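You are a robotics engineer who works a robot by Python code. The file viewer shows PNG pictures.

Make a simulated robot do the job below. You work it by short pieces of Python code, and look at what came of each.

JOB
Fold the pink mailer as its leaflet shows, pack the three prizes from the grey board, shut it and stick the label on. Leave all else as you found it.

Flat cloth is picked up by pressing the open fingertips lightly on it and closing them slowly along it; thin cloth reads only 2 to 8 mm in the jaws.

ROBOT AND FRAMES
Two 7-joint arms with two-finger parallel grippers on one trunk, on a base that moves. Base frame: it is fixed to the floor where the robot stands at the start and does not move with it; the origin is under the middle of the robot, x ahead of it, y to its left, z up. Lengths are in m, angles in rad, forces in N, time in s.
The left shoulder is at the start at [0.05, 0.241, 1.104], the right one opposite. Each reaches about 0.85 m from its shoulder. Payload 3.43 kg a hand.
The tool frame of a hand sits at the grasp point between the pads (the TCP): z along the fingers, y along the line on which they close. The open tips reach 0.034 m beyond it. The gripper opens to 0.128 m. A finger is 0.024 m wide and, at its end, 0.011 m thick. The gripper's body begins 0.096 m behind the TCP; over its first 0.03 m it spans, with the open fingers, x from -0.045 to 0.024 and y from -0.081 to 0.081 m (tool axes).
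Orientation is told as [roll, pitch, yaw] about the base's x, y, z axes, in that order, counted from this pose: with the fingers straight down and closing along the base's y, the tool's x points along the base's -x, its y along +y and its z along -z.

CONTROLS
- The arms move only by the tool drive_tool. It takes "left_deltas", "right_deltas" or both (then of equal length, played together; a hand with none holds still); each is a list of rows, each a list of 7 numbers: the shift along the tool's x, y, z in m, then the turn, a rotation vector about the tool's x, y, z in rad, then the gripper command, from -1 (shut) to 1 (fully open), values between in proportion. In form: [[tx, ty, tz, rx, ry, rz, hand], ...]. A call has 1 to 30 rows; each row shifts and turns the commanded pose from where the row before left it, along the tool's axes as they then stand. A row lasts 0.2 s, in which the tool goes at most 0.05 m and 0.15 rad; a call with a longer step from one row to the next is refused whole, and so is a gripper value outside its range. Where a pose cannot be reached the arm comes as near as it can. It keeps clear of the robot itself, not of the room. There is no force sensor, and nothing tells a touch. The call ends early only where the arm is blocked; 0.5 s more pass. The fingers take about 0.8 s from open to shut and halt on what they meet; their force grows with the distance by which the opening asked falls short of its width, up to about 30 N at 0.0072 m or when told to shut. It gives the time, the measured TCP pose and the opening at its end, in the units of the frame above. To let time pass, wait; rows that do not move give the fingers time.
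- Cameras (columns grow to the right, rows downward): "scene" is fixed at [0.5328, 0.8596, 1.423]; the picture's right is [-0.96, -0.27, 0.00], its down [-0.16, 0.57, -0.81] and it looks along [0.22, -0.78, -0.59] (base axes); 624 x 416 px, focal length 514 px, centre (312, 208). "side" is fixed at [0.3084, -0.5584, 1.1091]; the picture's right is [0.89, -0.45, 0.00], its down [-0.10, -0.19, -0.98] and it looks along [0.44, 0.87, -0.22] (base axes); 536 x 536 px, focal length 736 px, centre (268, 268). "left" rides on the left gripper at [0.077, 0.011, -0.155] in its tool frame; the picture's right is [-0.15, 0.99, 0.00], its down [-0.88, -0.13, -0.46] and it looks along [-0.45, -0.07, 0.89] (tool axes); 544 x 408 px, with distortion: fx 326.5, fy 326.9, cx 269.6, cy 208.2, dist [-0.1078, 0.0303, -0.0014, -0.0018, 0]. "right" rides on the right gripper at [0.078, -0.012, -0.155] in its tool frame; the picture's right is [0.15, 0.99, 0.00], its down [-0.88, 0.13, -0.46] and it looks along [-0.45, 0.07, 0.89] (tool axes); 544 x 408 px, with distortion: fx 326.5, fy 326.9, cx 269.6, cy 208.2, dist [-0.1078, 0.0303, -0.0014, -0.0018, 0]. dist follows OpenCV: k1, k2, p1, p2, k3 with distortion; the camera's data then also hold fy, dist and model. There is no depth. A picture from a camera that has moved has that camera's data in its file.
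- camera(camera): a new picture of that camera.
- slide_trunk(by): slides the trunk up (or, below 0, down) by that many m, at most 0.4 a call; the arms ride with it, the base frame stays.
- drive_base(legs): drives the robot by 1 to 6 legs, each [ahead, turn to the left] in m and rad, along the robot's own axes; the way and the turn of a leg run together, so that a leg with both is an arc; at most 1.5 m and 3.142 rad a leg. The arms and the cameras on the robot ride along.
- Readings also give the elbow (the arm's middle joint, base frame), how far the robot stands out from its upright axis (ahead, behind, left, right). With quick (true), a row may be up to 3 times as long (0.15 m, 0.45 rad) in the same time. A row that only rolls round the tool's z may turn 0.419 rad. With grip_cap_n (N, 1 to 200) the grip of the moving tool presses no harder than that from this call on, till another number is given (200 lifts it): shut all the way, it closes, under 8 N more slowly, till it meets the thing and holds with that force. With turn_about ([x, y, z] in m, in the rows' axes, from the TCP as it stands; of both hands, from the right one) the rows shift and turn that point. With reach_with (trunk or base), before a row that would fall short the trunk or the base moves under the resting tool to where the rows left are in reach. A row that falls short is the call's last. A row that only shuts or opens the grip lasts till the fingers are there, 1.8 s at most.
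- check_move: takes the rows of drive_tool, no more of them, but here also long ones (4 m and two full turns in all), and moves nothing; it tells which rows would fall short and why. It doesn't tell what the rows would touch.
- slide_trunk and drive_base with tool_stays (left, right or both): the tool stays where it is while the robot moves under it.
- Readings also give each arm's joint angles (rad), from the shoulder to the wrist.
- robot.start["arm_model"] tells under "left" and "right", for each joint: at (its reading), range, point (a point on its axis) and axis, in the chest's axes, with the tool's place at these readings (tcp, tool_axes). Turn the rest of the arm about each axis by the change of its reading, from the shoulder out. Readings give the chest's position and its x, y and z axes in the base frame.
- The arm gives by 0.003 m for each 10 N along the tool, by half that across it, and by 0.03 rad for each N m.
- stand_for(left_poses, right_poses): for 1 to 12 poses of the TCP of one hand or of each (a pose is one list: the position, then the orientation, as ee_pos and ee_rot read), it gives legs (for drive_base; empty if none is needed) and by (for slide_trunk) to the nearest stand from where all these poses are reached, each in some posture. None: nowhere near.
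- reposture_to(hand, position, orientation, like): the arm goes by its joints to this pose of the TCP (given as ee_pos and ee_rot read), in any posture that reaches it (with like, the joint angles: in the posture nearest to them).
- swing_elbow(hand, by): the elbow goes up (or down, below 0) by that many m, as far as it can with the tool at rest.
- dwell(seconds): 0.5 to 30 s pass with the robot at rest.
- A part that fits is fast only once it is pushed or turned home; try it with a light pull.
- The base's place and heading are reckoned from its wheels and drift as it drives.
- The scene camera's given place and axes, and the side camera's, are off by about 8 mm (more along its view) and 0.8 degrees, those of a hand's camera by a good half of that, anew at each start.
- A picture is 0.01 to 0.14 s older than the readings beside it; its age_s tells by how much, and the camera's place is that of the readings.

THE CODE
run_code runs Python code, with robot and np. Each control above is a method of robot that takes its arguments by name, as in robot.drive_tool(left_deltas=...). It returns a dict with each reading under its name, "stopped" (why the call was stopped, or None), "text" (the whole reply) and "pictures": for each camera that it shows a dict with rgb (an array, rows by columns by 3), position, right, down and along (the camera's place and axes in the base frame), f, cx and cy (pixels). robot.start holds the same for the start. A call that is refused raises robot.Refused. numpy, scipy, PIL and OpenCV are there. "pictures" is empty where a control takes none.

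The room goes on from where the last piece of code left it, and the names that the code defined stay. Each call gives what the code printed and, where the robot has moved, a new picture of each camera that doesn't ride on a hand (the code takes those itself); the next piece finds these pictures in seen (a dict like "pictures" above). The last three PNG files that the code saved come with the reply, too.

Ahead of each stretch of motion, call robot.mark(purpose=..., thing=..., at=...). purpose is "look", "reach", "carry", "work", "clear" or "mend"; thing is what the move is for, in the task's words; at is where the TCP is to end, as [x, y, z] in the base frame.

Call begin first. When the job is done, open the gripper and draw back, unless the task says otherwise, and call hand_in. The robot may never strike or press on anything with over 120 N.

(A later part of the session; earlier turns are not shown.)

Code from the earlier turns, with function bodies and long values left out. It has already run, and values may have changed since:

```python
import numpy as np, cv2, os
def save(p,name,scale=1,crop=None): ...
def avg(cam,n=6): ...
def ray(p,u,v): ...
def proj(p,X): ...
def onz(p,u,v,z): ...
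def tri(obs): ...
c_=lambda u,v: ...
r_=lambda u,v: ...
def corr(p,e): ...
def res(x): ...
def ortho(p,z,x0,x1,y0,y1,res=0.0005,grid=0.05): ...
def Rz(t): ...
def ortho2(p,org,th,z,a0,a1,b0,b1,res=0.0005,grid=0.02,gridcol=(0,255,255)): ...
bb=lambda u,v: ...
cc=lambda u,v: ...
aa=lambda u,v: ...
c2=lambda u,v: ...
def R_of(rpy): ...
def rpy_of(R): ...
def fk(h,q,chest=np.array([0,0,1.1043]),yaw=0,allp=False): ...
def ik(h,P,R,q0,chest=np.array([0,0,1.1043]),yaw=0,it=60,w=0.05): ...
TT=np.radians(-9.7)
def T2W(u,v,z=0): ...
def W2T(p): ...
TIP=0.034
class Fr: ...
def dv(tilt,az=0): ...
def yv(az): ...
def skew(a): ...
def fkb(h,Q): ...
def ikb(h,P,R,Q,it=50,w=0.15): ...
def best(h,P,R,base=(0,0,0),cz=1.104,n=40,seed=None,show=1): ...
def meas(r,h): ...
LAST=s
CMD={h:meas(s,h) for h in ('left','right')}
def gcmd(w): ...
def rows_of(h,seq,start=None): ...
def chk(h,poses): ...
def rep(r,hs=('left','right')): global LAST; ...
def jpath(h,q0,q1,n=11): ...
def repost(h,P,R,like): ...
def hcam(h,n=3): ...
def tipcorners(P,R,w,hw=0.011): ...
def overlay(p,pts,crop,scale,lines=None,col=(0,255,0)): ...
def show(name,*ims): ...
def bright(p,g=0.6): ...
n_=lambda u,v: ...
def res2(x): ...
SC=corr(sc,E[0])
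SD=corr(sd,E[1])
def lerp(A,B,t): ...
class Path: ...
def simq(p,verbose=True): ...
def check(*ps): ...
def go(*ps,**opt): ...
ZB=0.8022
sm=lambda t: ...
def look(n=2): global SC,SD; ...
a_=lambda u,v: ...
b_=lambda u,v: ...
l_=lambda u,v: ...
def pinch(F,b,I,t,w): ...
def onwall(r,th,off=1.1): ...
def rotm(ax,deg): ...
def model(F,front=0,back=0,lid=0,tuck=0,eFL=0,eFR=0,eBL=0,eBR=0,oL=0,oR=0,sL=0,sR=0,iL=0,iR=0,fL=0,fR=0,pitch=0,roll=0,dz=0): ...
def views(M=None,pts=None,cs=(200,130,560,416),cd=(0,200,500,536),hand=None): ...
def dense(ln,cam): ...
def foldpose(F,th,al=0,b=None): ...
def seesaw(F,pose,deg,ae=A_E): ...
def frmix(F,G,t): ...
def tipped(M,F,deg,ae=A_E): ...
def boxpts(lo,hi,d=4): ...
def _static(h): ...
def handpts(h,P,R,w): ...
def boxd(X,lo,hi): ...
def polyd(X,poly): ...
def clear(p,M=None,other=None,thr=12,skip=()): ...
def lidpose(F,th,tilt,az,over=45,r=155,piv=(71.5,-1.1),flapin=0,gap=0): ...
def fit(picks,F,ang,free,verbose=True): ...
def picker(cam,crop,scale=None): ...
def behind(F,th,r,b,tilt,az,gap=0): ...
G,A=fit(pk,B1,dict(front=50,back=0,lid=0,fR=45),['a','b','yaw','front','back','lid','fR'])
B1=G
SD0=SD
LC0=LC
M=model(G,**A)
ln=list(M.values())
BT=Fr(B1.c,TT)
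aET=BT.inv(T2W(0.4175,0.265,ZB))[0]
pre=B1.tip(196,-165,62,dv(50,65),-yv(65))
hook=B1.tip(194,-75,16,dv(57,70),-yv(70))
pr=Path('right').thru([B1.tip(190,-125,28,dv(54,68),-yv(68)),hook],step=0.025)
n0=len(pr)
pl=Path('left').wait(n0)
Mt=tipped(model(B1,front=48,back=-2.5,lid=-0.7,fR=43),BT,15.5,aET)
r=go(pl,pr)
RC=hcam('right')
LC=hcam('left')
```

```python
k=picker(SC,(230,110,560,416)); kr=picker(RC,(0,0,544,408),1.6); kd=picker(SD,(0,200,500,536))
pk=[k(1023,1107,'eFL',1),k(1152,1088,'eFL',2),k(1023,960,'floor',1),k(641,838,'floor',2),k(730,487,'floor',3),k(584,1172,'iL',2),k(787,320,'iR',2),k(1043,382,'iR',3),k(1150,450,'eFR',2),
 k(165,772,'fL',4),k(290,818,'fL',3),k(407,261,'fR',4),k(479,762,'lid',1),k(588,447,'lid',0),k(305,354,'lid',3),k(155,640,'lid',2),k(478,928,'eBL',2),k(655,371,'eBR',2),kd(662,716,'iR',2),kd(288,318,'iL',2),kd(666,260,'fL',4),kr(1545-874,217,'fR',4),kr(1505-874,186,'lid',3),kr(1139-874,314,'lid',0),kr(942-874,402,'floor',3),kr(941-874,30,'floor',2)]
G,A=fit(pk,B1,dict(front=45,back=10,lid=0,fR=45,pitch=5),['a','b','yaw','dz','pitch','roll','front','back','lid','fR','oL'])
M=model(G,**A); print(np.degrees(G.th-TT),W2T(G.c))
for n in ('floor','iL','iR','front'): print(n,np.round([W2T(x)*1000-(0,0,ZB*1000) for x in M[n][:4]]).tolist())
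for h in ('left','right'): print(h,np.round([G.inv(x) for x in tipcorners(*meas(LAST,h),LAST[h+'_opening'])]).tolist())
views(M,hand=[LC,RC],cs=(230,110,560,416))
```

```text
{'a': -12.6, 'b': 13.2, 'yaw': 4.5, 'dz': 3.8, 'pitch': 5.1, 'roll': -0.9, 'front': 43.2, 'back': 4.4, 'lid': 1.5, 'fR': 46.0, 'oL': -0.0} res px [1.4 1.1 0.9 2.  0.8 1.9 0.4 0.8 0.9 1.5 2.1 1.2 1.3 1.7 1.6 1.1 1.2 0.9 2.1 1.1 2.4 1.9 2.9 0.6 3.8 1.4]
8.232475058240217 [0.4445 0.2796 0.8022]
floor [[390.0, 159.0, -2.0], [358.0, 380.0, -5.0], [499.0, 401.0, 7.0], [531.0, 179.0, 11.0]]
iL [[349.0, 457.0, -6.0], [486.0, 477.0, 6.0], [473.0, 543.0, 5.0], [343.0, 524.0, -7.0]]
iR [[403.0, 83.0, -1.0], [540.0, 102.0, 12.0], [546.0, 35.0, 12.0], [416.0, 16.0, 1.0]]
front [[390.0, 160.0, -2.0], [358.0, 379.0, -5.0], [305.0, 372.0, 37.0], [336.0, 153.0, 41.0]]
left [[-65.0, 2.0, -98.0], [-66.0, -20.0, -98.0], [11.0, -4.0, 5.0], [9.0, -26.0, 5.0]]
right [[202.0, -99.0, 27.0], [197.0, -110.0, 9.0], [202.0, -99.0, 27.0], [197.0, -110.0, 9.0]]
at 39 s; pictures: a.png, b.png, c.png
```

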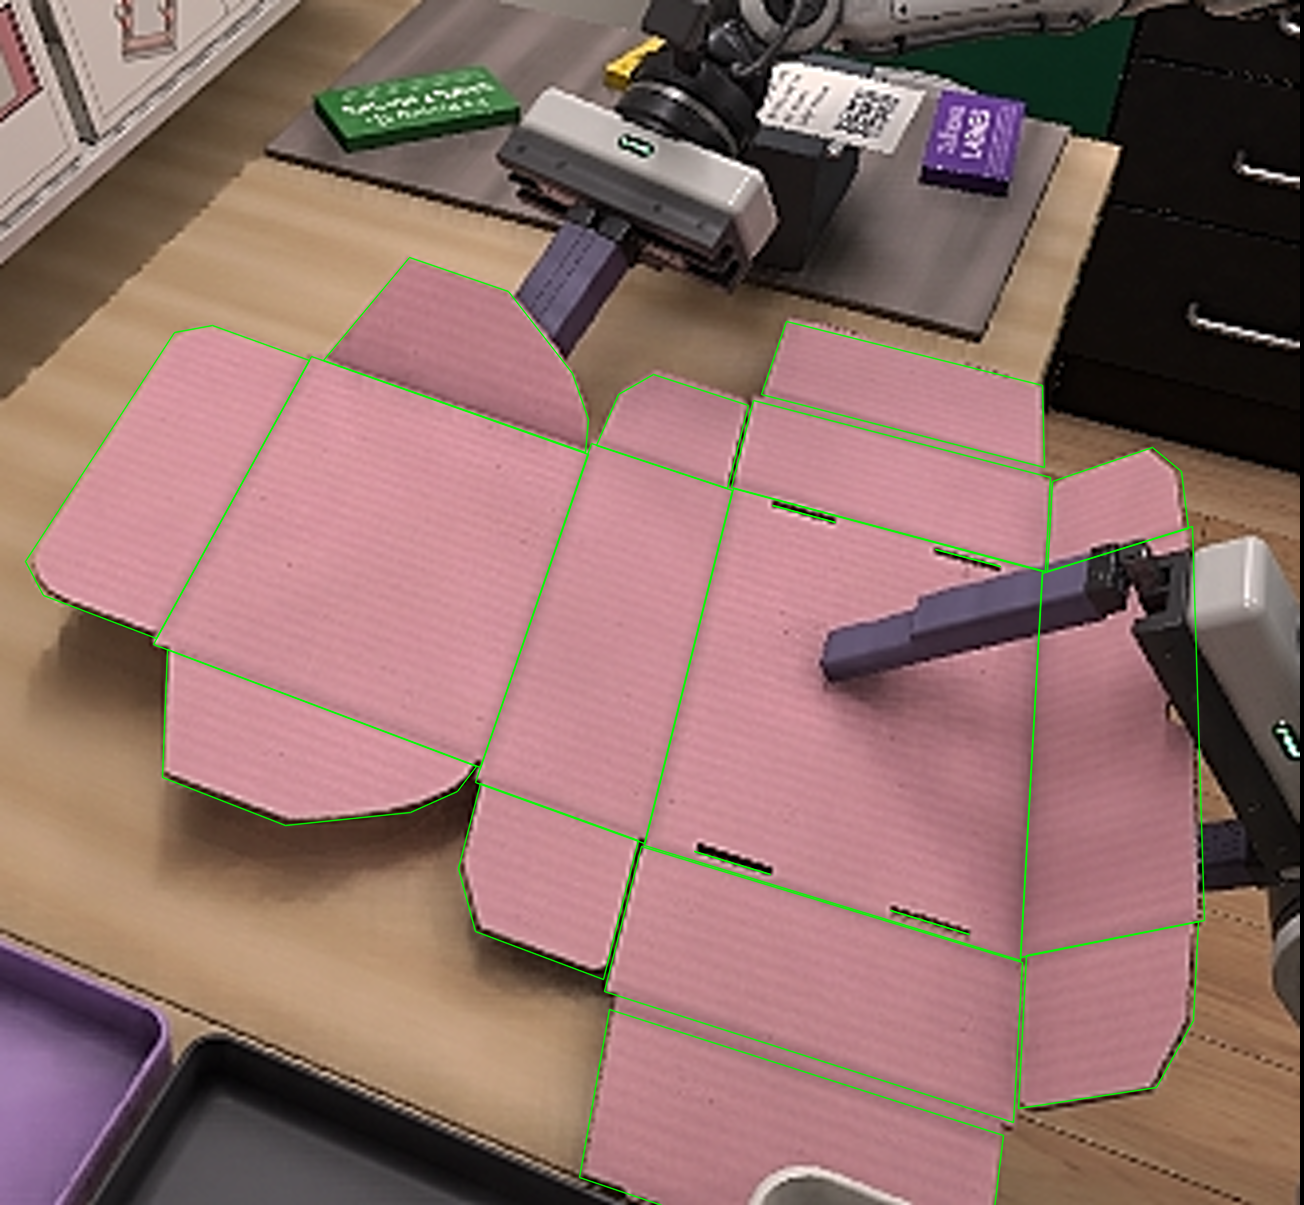

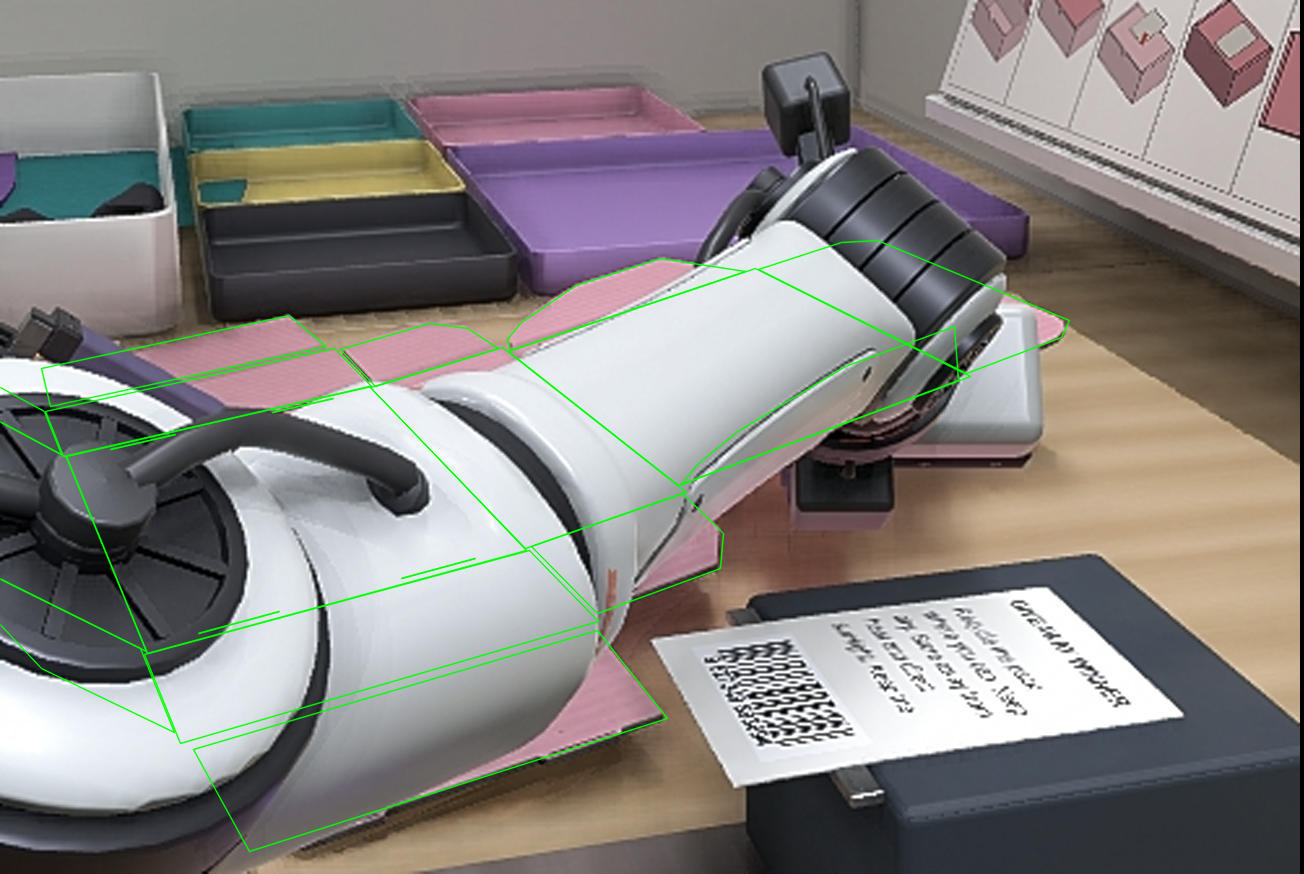

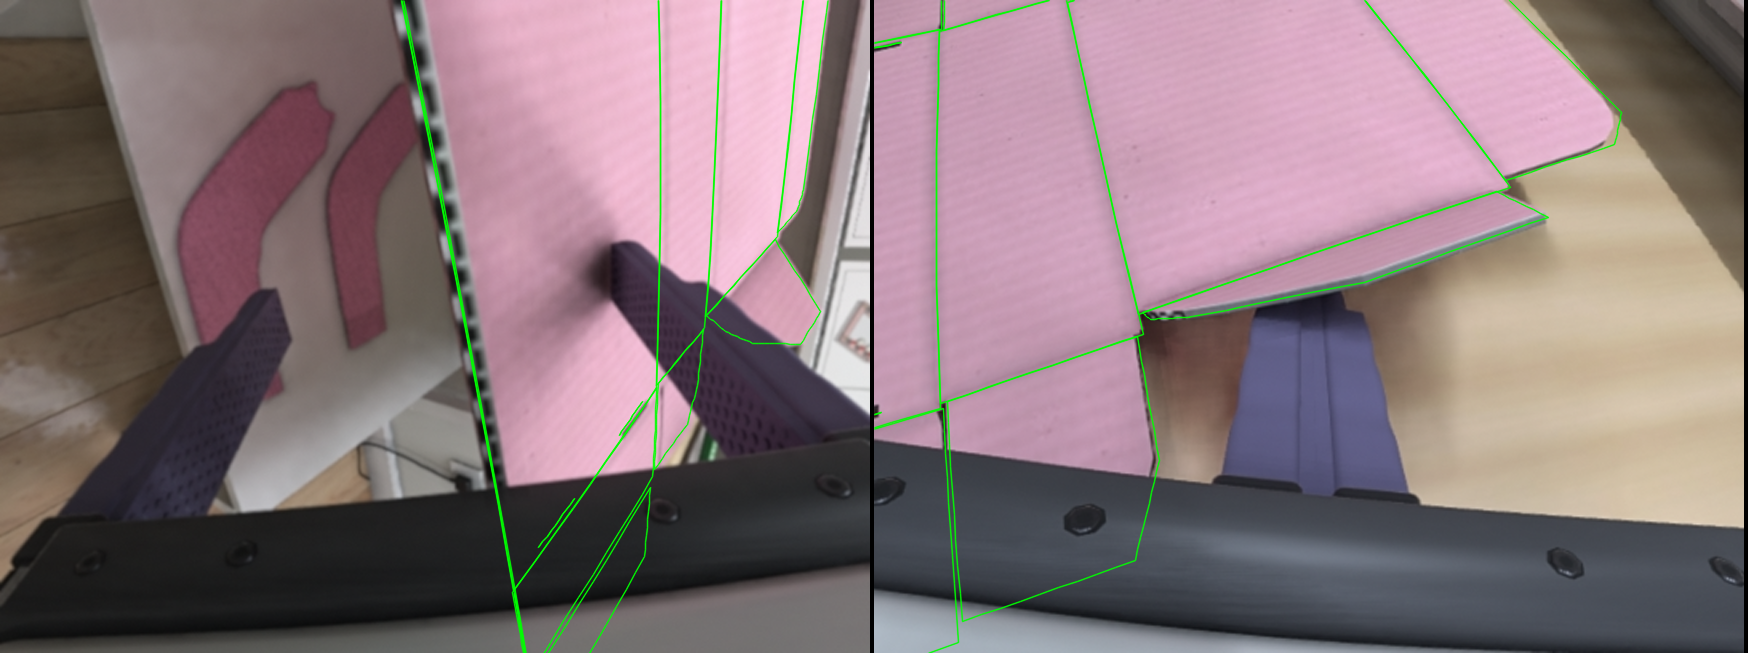

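```python
Bold=B1; B1=G
pr=Path('right'); P,R=CMD['right']; pr.to((P+0.011*R[:,2]+B1.R@np.array([0,0.003,0]),R),n=2)
pl=Path('left').wait(1).to(pinch(Bold,0,(0,-7.5),25,128),rot=0.1)
clear(pr,other=pl,thr=10); check(pl,pr)
robot.mark(purpose='mend',thing='floor panel of the mailer, to hold it down',at=pl.cur[0].tolist())
r=go(pl,pr); look(); RC=hcam('right'); LC=hcam('left')
views(model(B1,front=48,back=15,lid=4,fR=46),hand=[LC,RC],cs=(230,110,560,416))
```

```text
right ('f+', 'table') [(0, 5), (1, 2)]
   right ('f-', 'table') [(0, 5), (1, 2)]
left 6 rows; model: worst margin 0.15 err 0.0000 end q [ 1.39  0.98 -1.72  2.27  0.87 -1.28 -0.25]
right 2 rows; model: worst margin 0.51 err 0.0000 end q [ 1.11  0.11 -1.07  0.83 -1.55  0.74 -0.81]
every row is in reach
left t 41.0 err mm [ 1.8 -0.3  5.8] rot [-0.004 -0.031  0.005] open 0.1276 q [ 1.62  0.95 -1.97  2.3   0.87 -1.18 -0.14]
right t 41.0 err mm [ 0.9 -1.7  1.2] rot [-0.001  0.001  0.002] open 0.0001 q [ 1.11  0.12 -1.05  0.84 -1.57  0.75 -0.8 ]
chest [-0.0016, -0.0005, 1.1008]
at 41 s; pictures: scene, side, a.png, b.png, c.png
```

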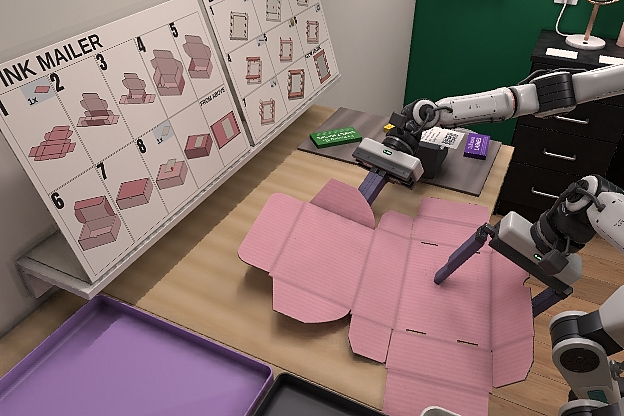

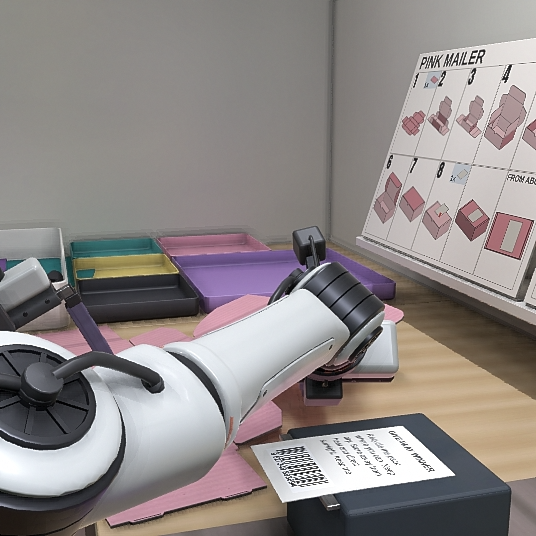

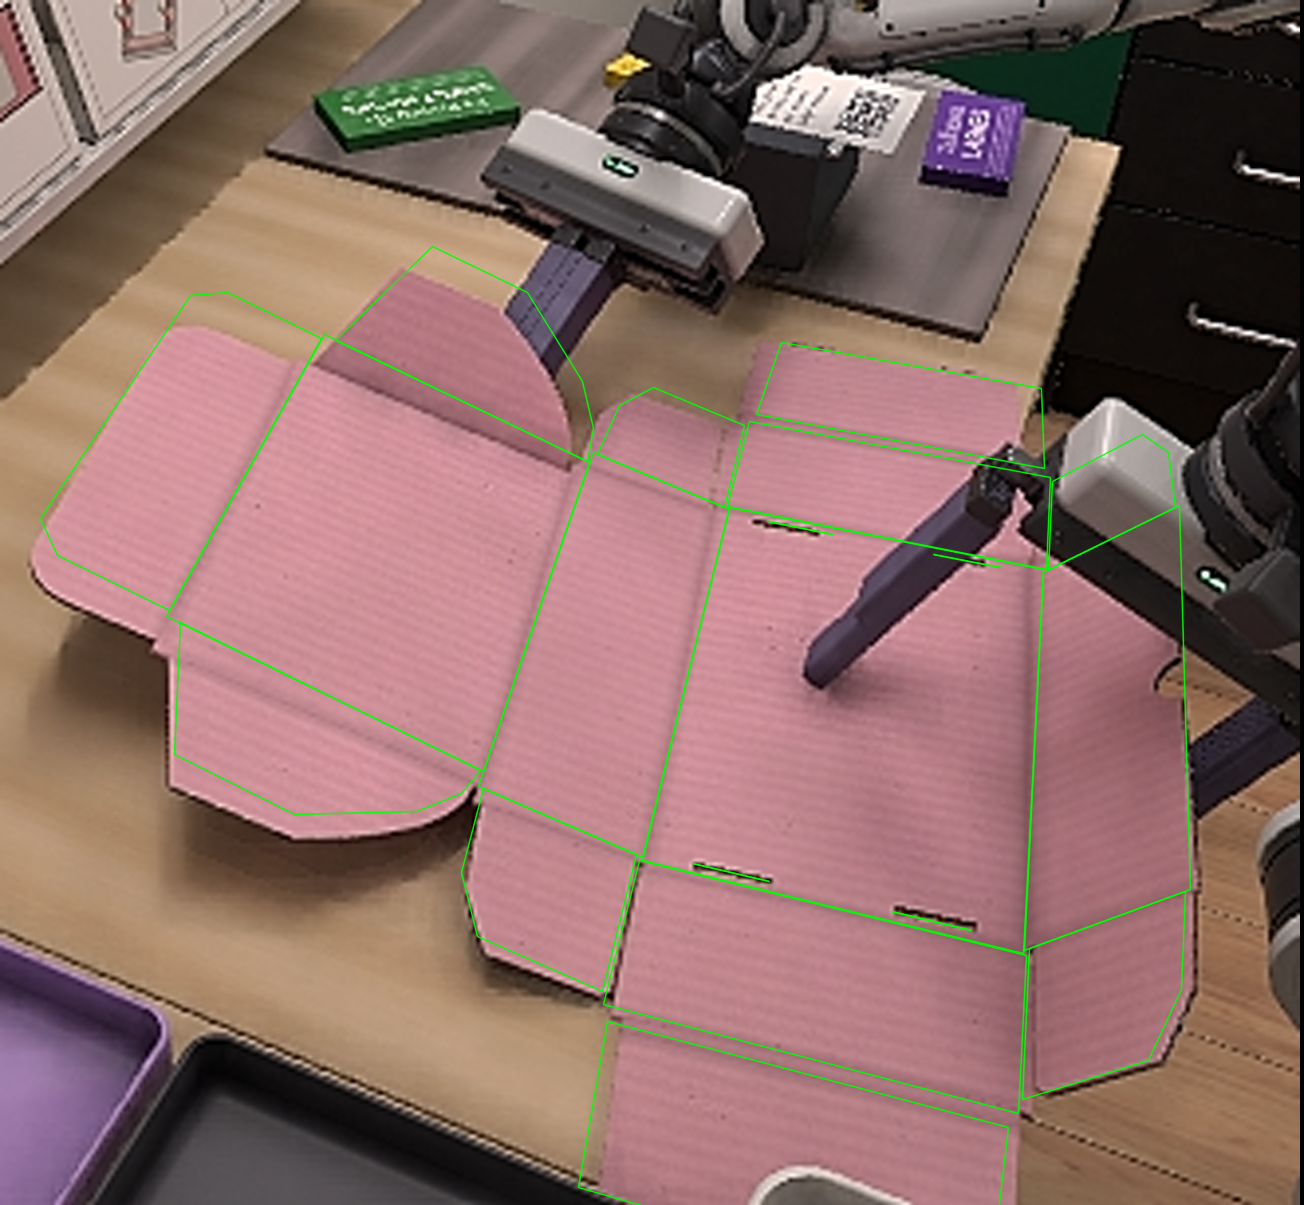

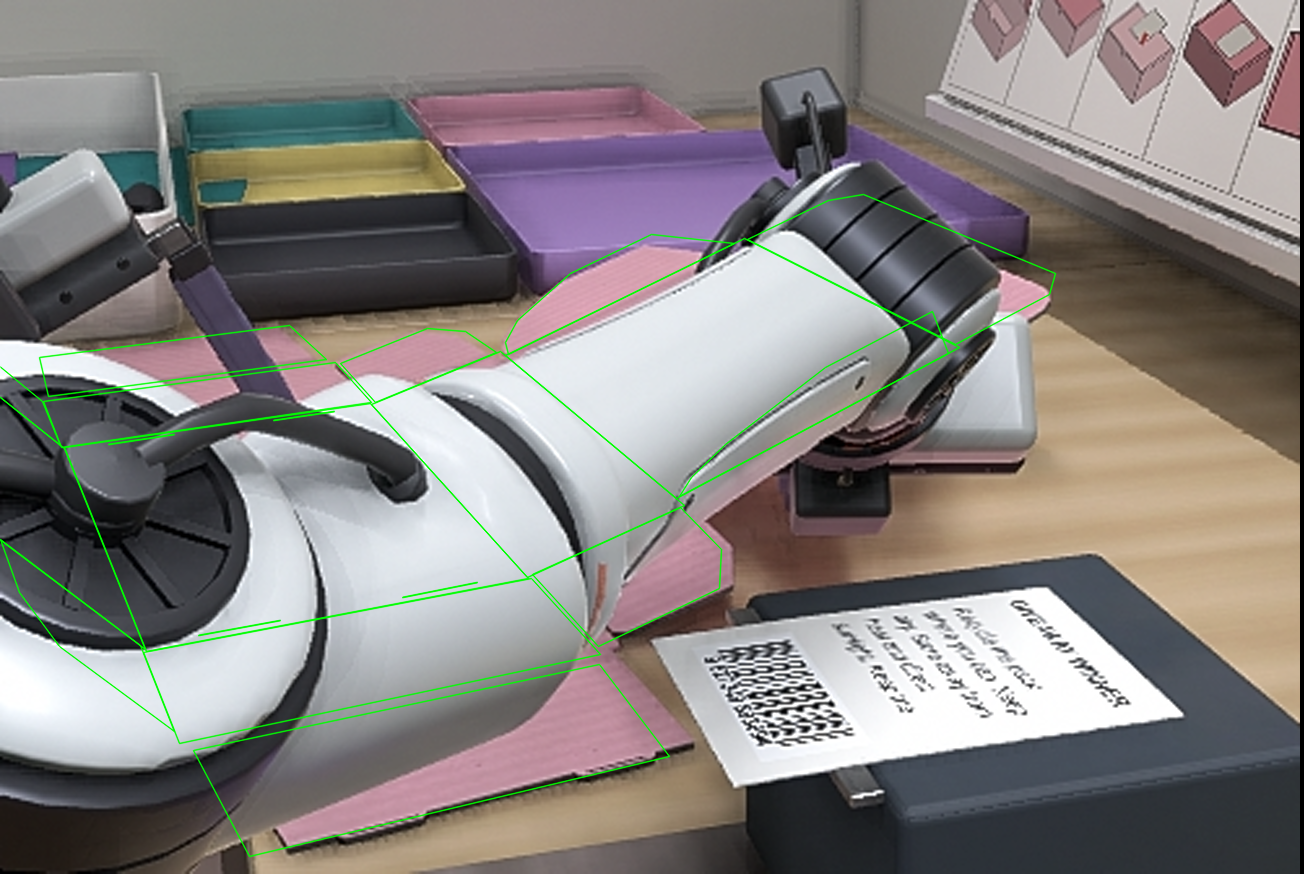

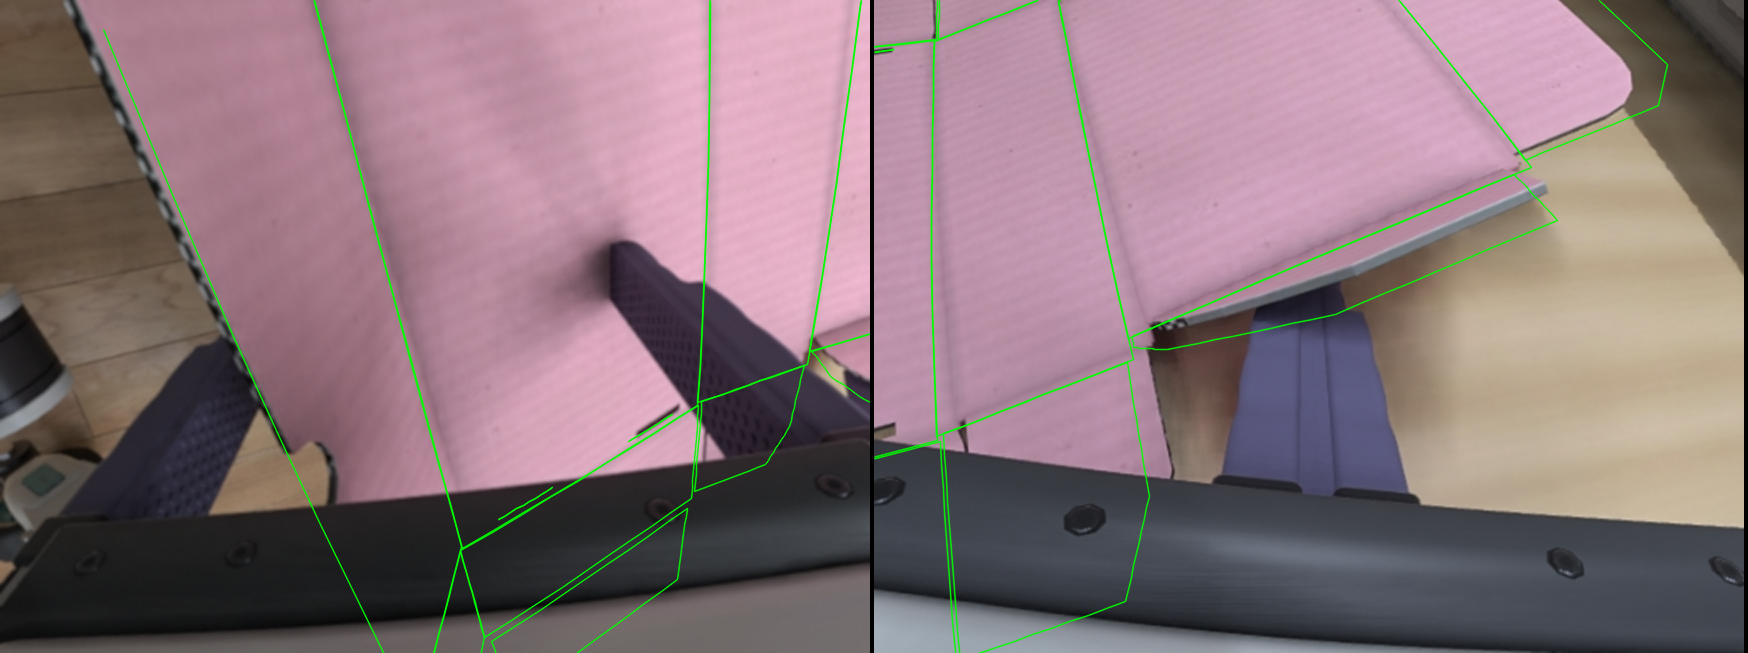

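```python
k=picker(SC,(230,110,560,416)); kr=picker(RC,(0,0,544,408),1.6); kd=picker(SD,(0,200,500,536))
pk=[k(1042,1095,'eFL',1),k(1162,1063,'eFL',2),k(1035,950,'floor',1),k(643,862,'floor',2),k(712,505,'floor',3),k(600,1183,'iL',2),k(758,343,'iR',2),k(1024,386,'iR',3),
 k(169,784,'fL',4),k(294,837,'fL',3),k(402,270,'fR',4),k(477,786,'lid',1),k(572,468,'lid',0),k(290,361,'lid',3),k(153,648,'lid',2),k(487,952,'eBL',2),kd(692,744,'iR',2),kd(275,829,'iR',3),kd(645,244,'fL',4),kr(1546-874,187,'fR',4),kr(1518-874,165,'lid',3),kr(1152-874,327,'lid',0),kr(962-874,422,'floor',3),kr(935-874,36,'floor',2)]
G,A=fit(pk,B1,dict(front=47,back=10,lid=0,fR=45,pitch=0),['a','b','yaw','dz','pitch','roll','front','back','lid','fR'])
M=model(G,**A); print(np.degrees(G.th-TT),W2T(G.c))
for n in ('lid','fR'): print(n,np.round([G.inv(x) for x in M[n][:-1]]).tolist())
for h in ('left','right'): print(h,np.round([G.inv(x) for x in tipcorners(*meas(LAST,h),LAST[h+'_opening'])]).tolist())
```

```text
{'a': 2.9, 'b': 2.0, 'yaw': 1.7, 'dz': 2.2, 'pitch': -1.7, 'roll': 0.2, 'front': 40.0, 'back': 12.1, 'lid': 6.9, 'fR': 51.2} res px [2.5 1.8 2.4 1.5 1.6 5.  0.5 2.  1.1 1.8 1.3 1.2 2.3 2.7 0.1 2.7 0.6 4.8 0.6 0.2 1.7 2.6 4.  1.7]
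9.938775826237089 [0.4471 0.2821 0.8022]
lid [[139.0, -103.0, 11.0], [139.0, 102.0, 12.0], [273.0, 102.0, 53.0], [273.0, -103.0, 52.0]]
fR [[141.0, -103.0, 11.0], [141.0, -112.0, 24.0], [150.0, -124.0, 42.0], [184.0, -141.0, 74.0], [232.0, -141.0, 89.0], [267.0, -103.0, 50.0]]
left [[-102.0, 6.0, -57.0], [-104.0, -15.0, -57.0], [11.0, -5.0, 1.0], [9.0, -27.0, 1.0]]
right [[200.0, -97.0, 20.0], [195.0, -108.0, 2.0], [200.0, -97.0, 20.0], [195.0, -108.0, 2.0]]
at 41 s; pictures: none, as the robot has not moved
```

```python
B1=Fr(G.c,G.th)
P,R=CMD['right']; print(B1.inv(P+TIP*R[:,2]), B1.R.T@R[:,2])
fl=lambda a,b,z,t,az,F=None:(F or B1).tip(a,b,z,dv(t,az),-yv(az))
pl=Path('left').to(pinch(Bold,0,(0,-11.5),25,128),n=1)
pr=Path('right').wait(1).thru([fl(192,-98,30,61,67),fl(176,-90,52,65,75),fl(150,-81,70,66,83)],step=0.014)
clear(pr,other=pl,thr=12); check(pl,pr)
robot.mark(purpose='work',thing='back wall of the mailer',at=pr.cur[0].tolist())
r=go(pl,pr); look(); RC=hcam('right'); LC=hcam('left')
views(model(B1,front=46,back=42,lid=25,fR=44),hand=[LC,RC],cs=(230,90,560,416))
```

```text
[ 197.0229 -100.7745   10.009 ] [ 0.3708  0.7522 -0.5446]
   right ('f+', 'table') [(0, 2)]
   right ('f-', 'table') [(0, 2)]
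left 1 rows; model: worst margin 0.24 err 0.0000 end q [ 1.57  0.95 -1.93  2.27  0.89 -1.19 -0.17]
right 7 rows; model: worst margin 0.48 err 0.0000 end q [ 1.15  0.08 -0.93  0.71 -1.23  1.04 -1.27]
every row is in reach
left t 42.8 err mm [2.3 0.7 9.3] rot [-0.007 -0.046  0.016] open 0.1276 q [ 1.61  0.95 -1.97  2.3   0.84 -1.19 -0.11]
right t 42.8 err mm [ 0.8 -2.3  2.8] rot [ 0.004  0.001 -0.003] open 0.0001 q [ 1.13  0.08 -0.88  0.73 -1.29  1.06 -1.25]
chest [-0.0019, -0.0007, 1.1008]
at 43 s; pictures: scene, side, a.png, b.png, c.png
```

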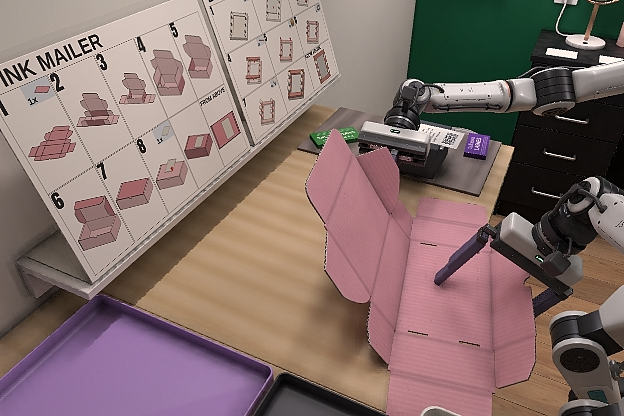

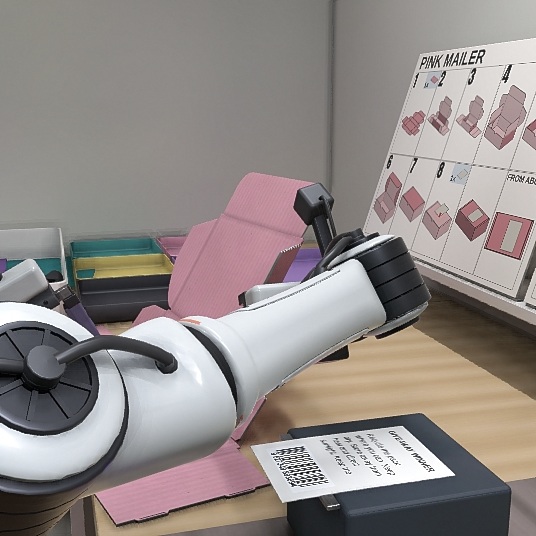

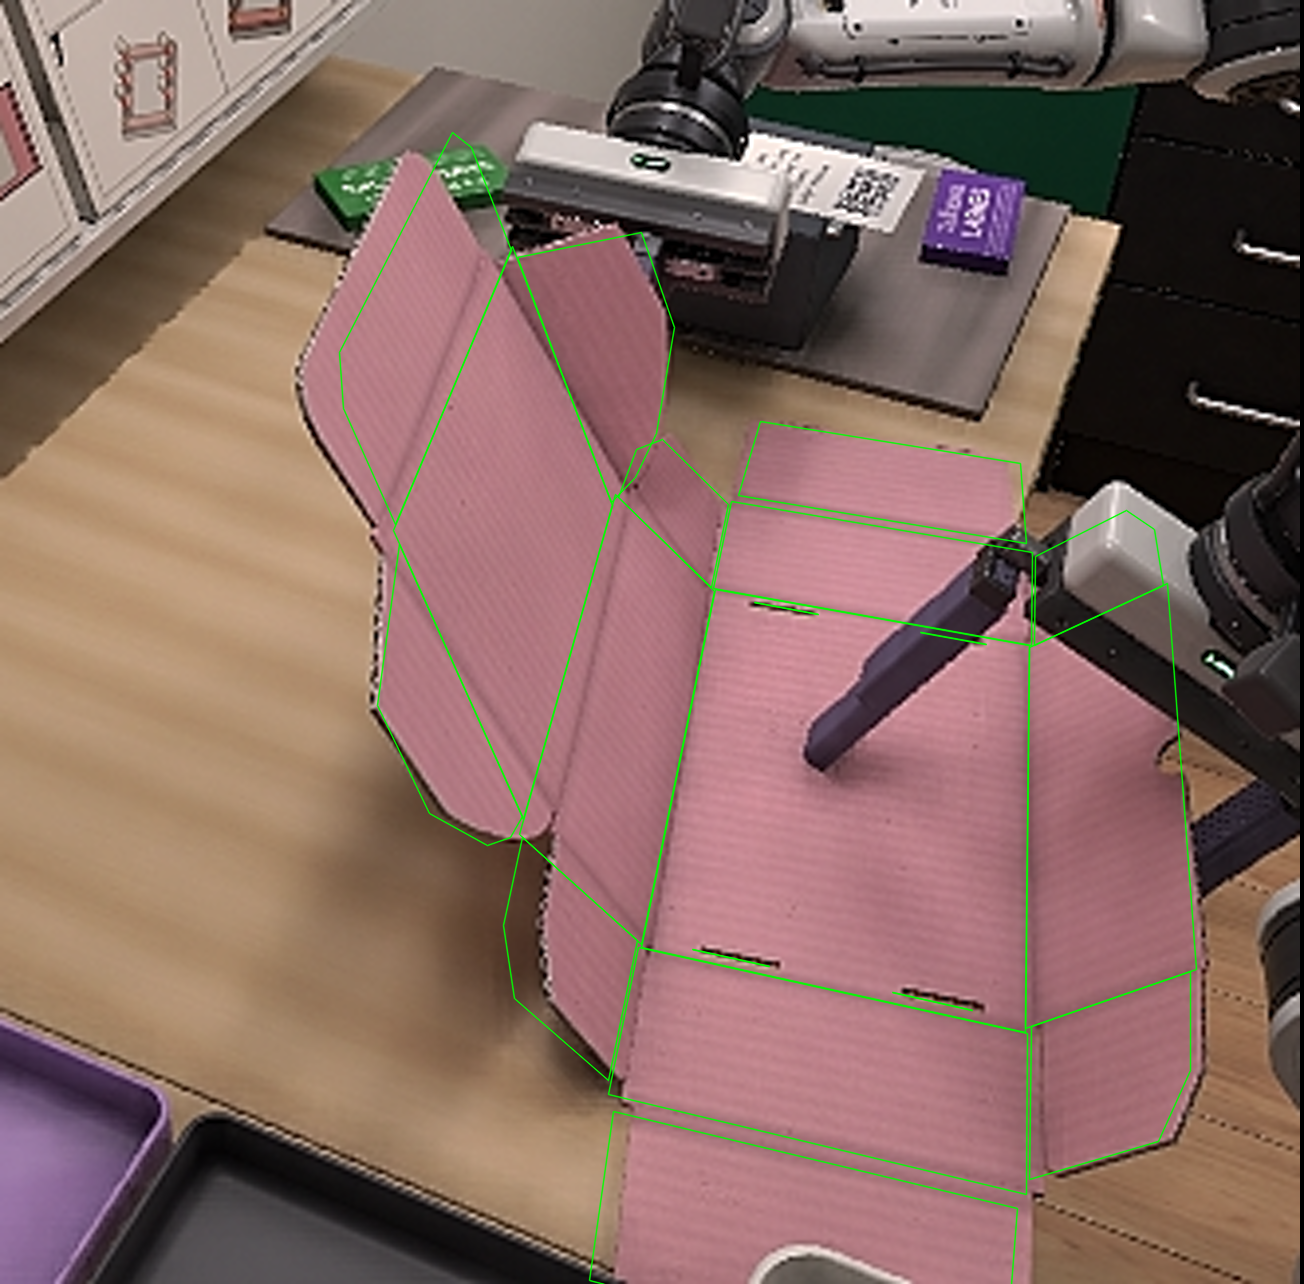

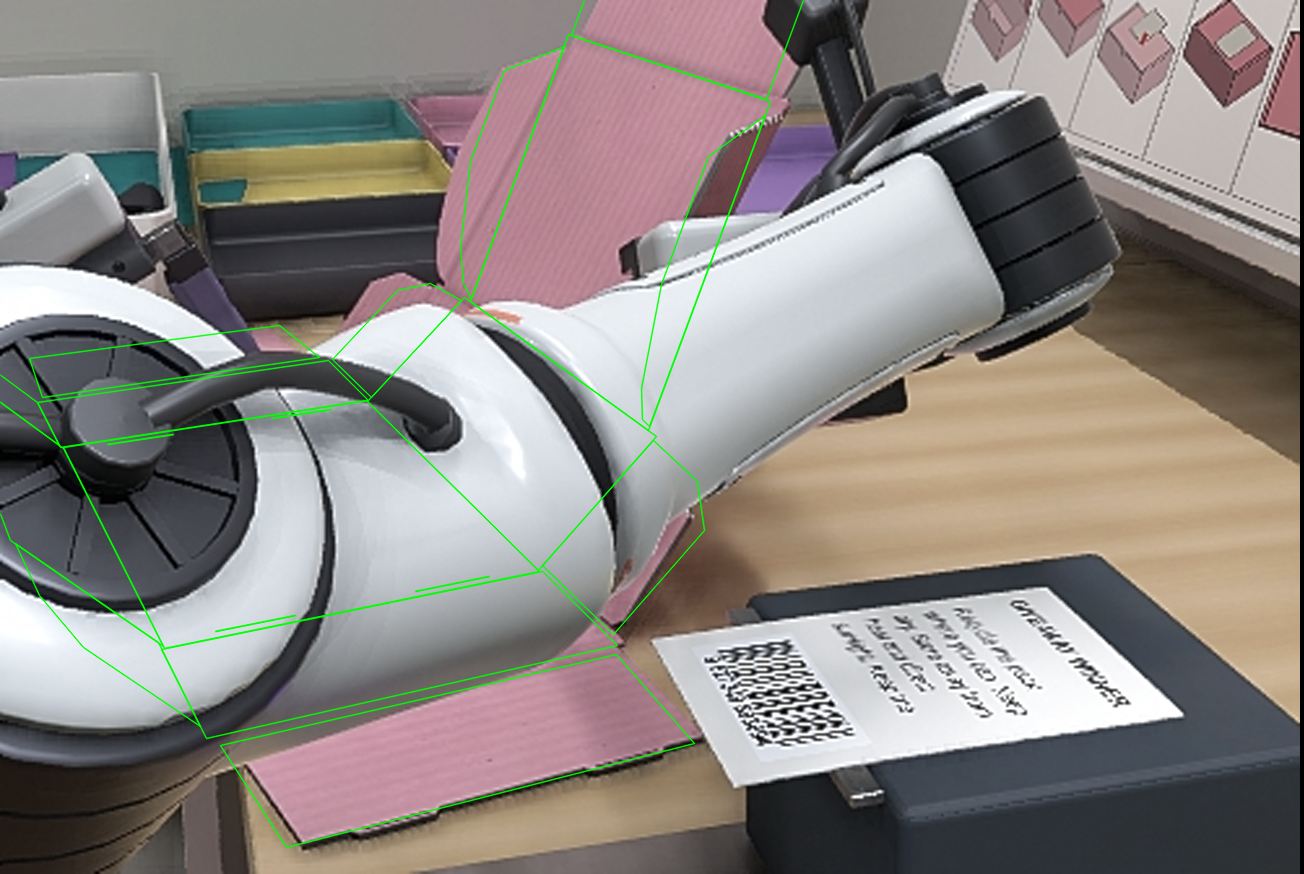

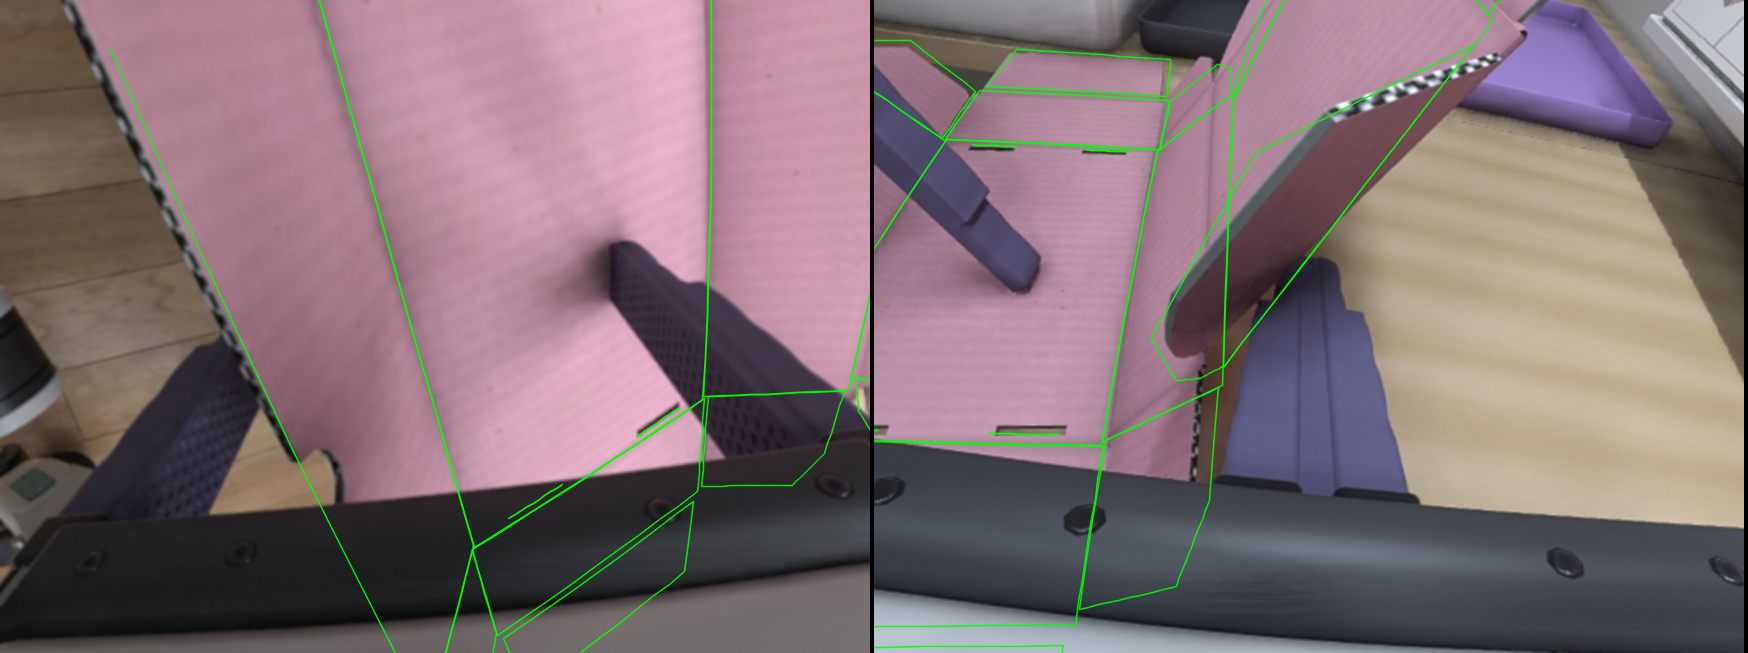

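```python
B1=Fr(B1.c,B1.th+np.radians(1.0))
pr=Path('right').thru([behind(B1,*k_) for k_ in [(72,100,-76,65,88),(95,85,-72,62,92),(122,70,-72,58,92),(140,63,-72,56,92),(150,62,-72,55,92)]],step=0.013).wait(2)
n1=len(pr)
pl=Path('left').wait(3).to(pinch(Bold,0,(0,-10.5),41,128),n=5)
clear(pr,other=pl,thr=12); check(pl,pr); print(n1)
robot.mark(purpose='work',thing='back wall of the mailer',at=pr.cur[0].tolist())
r=go(pl,pr); look(); RC=hcam('right'); LC=hcam('left')
views(model(B1,front=44,back=150,lid=-10,fR=44),hand=[LC,RC],cs=(300,90,624,416))
```

```text
left 8 rows; model: worst margin 0.16 err 0.0000 end q [ 1.19  1.02 -1.8   2.36  0.29 -1.24 -0.04]
right 13 rows; model: worst margin 0.48 err 0.0000 end q [ 1.12  0.28 -1.17  1.28 -1.35  1.01 -0.92]
every row is in reach
13
left t 45.7 err mm [ 2.4 -1.   7.6] rot [-0.006 -0.042  0.014] open 0.1279 q [ 1.41  0.98 -2.04  2.38  0.25 -1.23  0.13]
right t 45.7 err mm [0.8 1.  7.4] rot [ 0.02  -0.002 -0.002] open 0.0001 q [ 1.06  0.26 -1.05  1.29 -1.43  1.07 -0.91]
chest [-0.0017, 0.0006, 1.099]
at 46 s; pictures: scene, side, a.png, b.png, c.png
```

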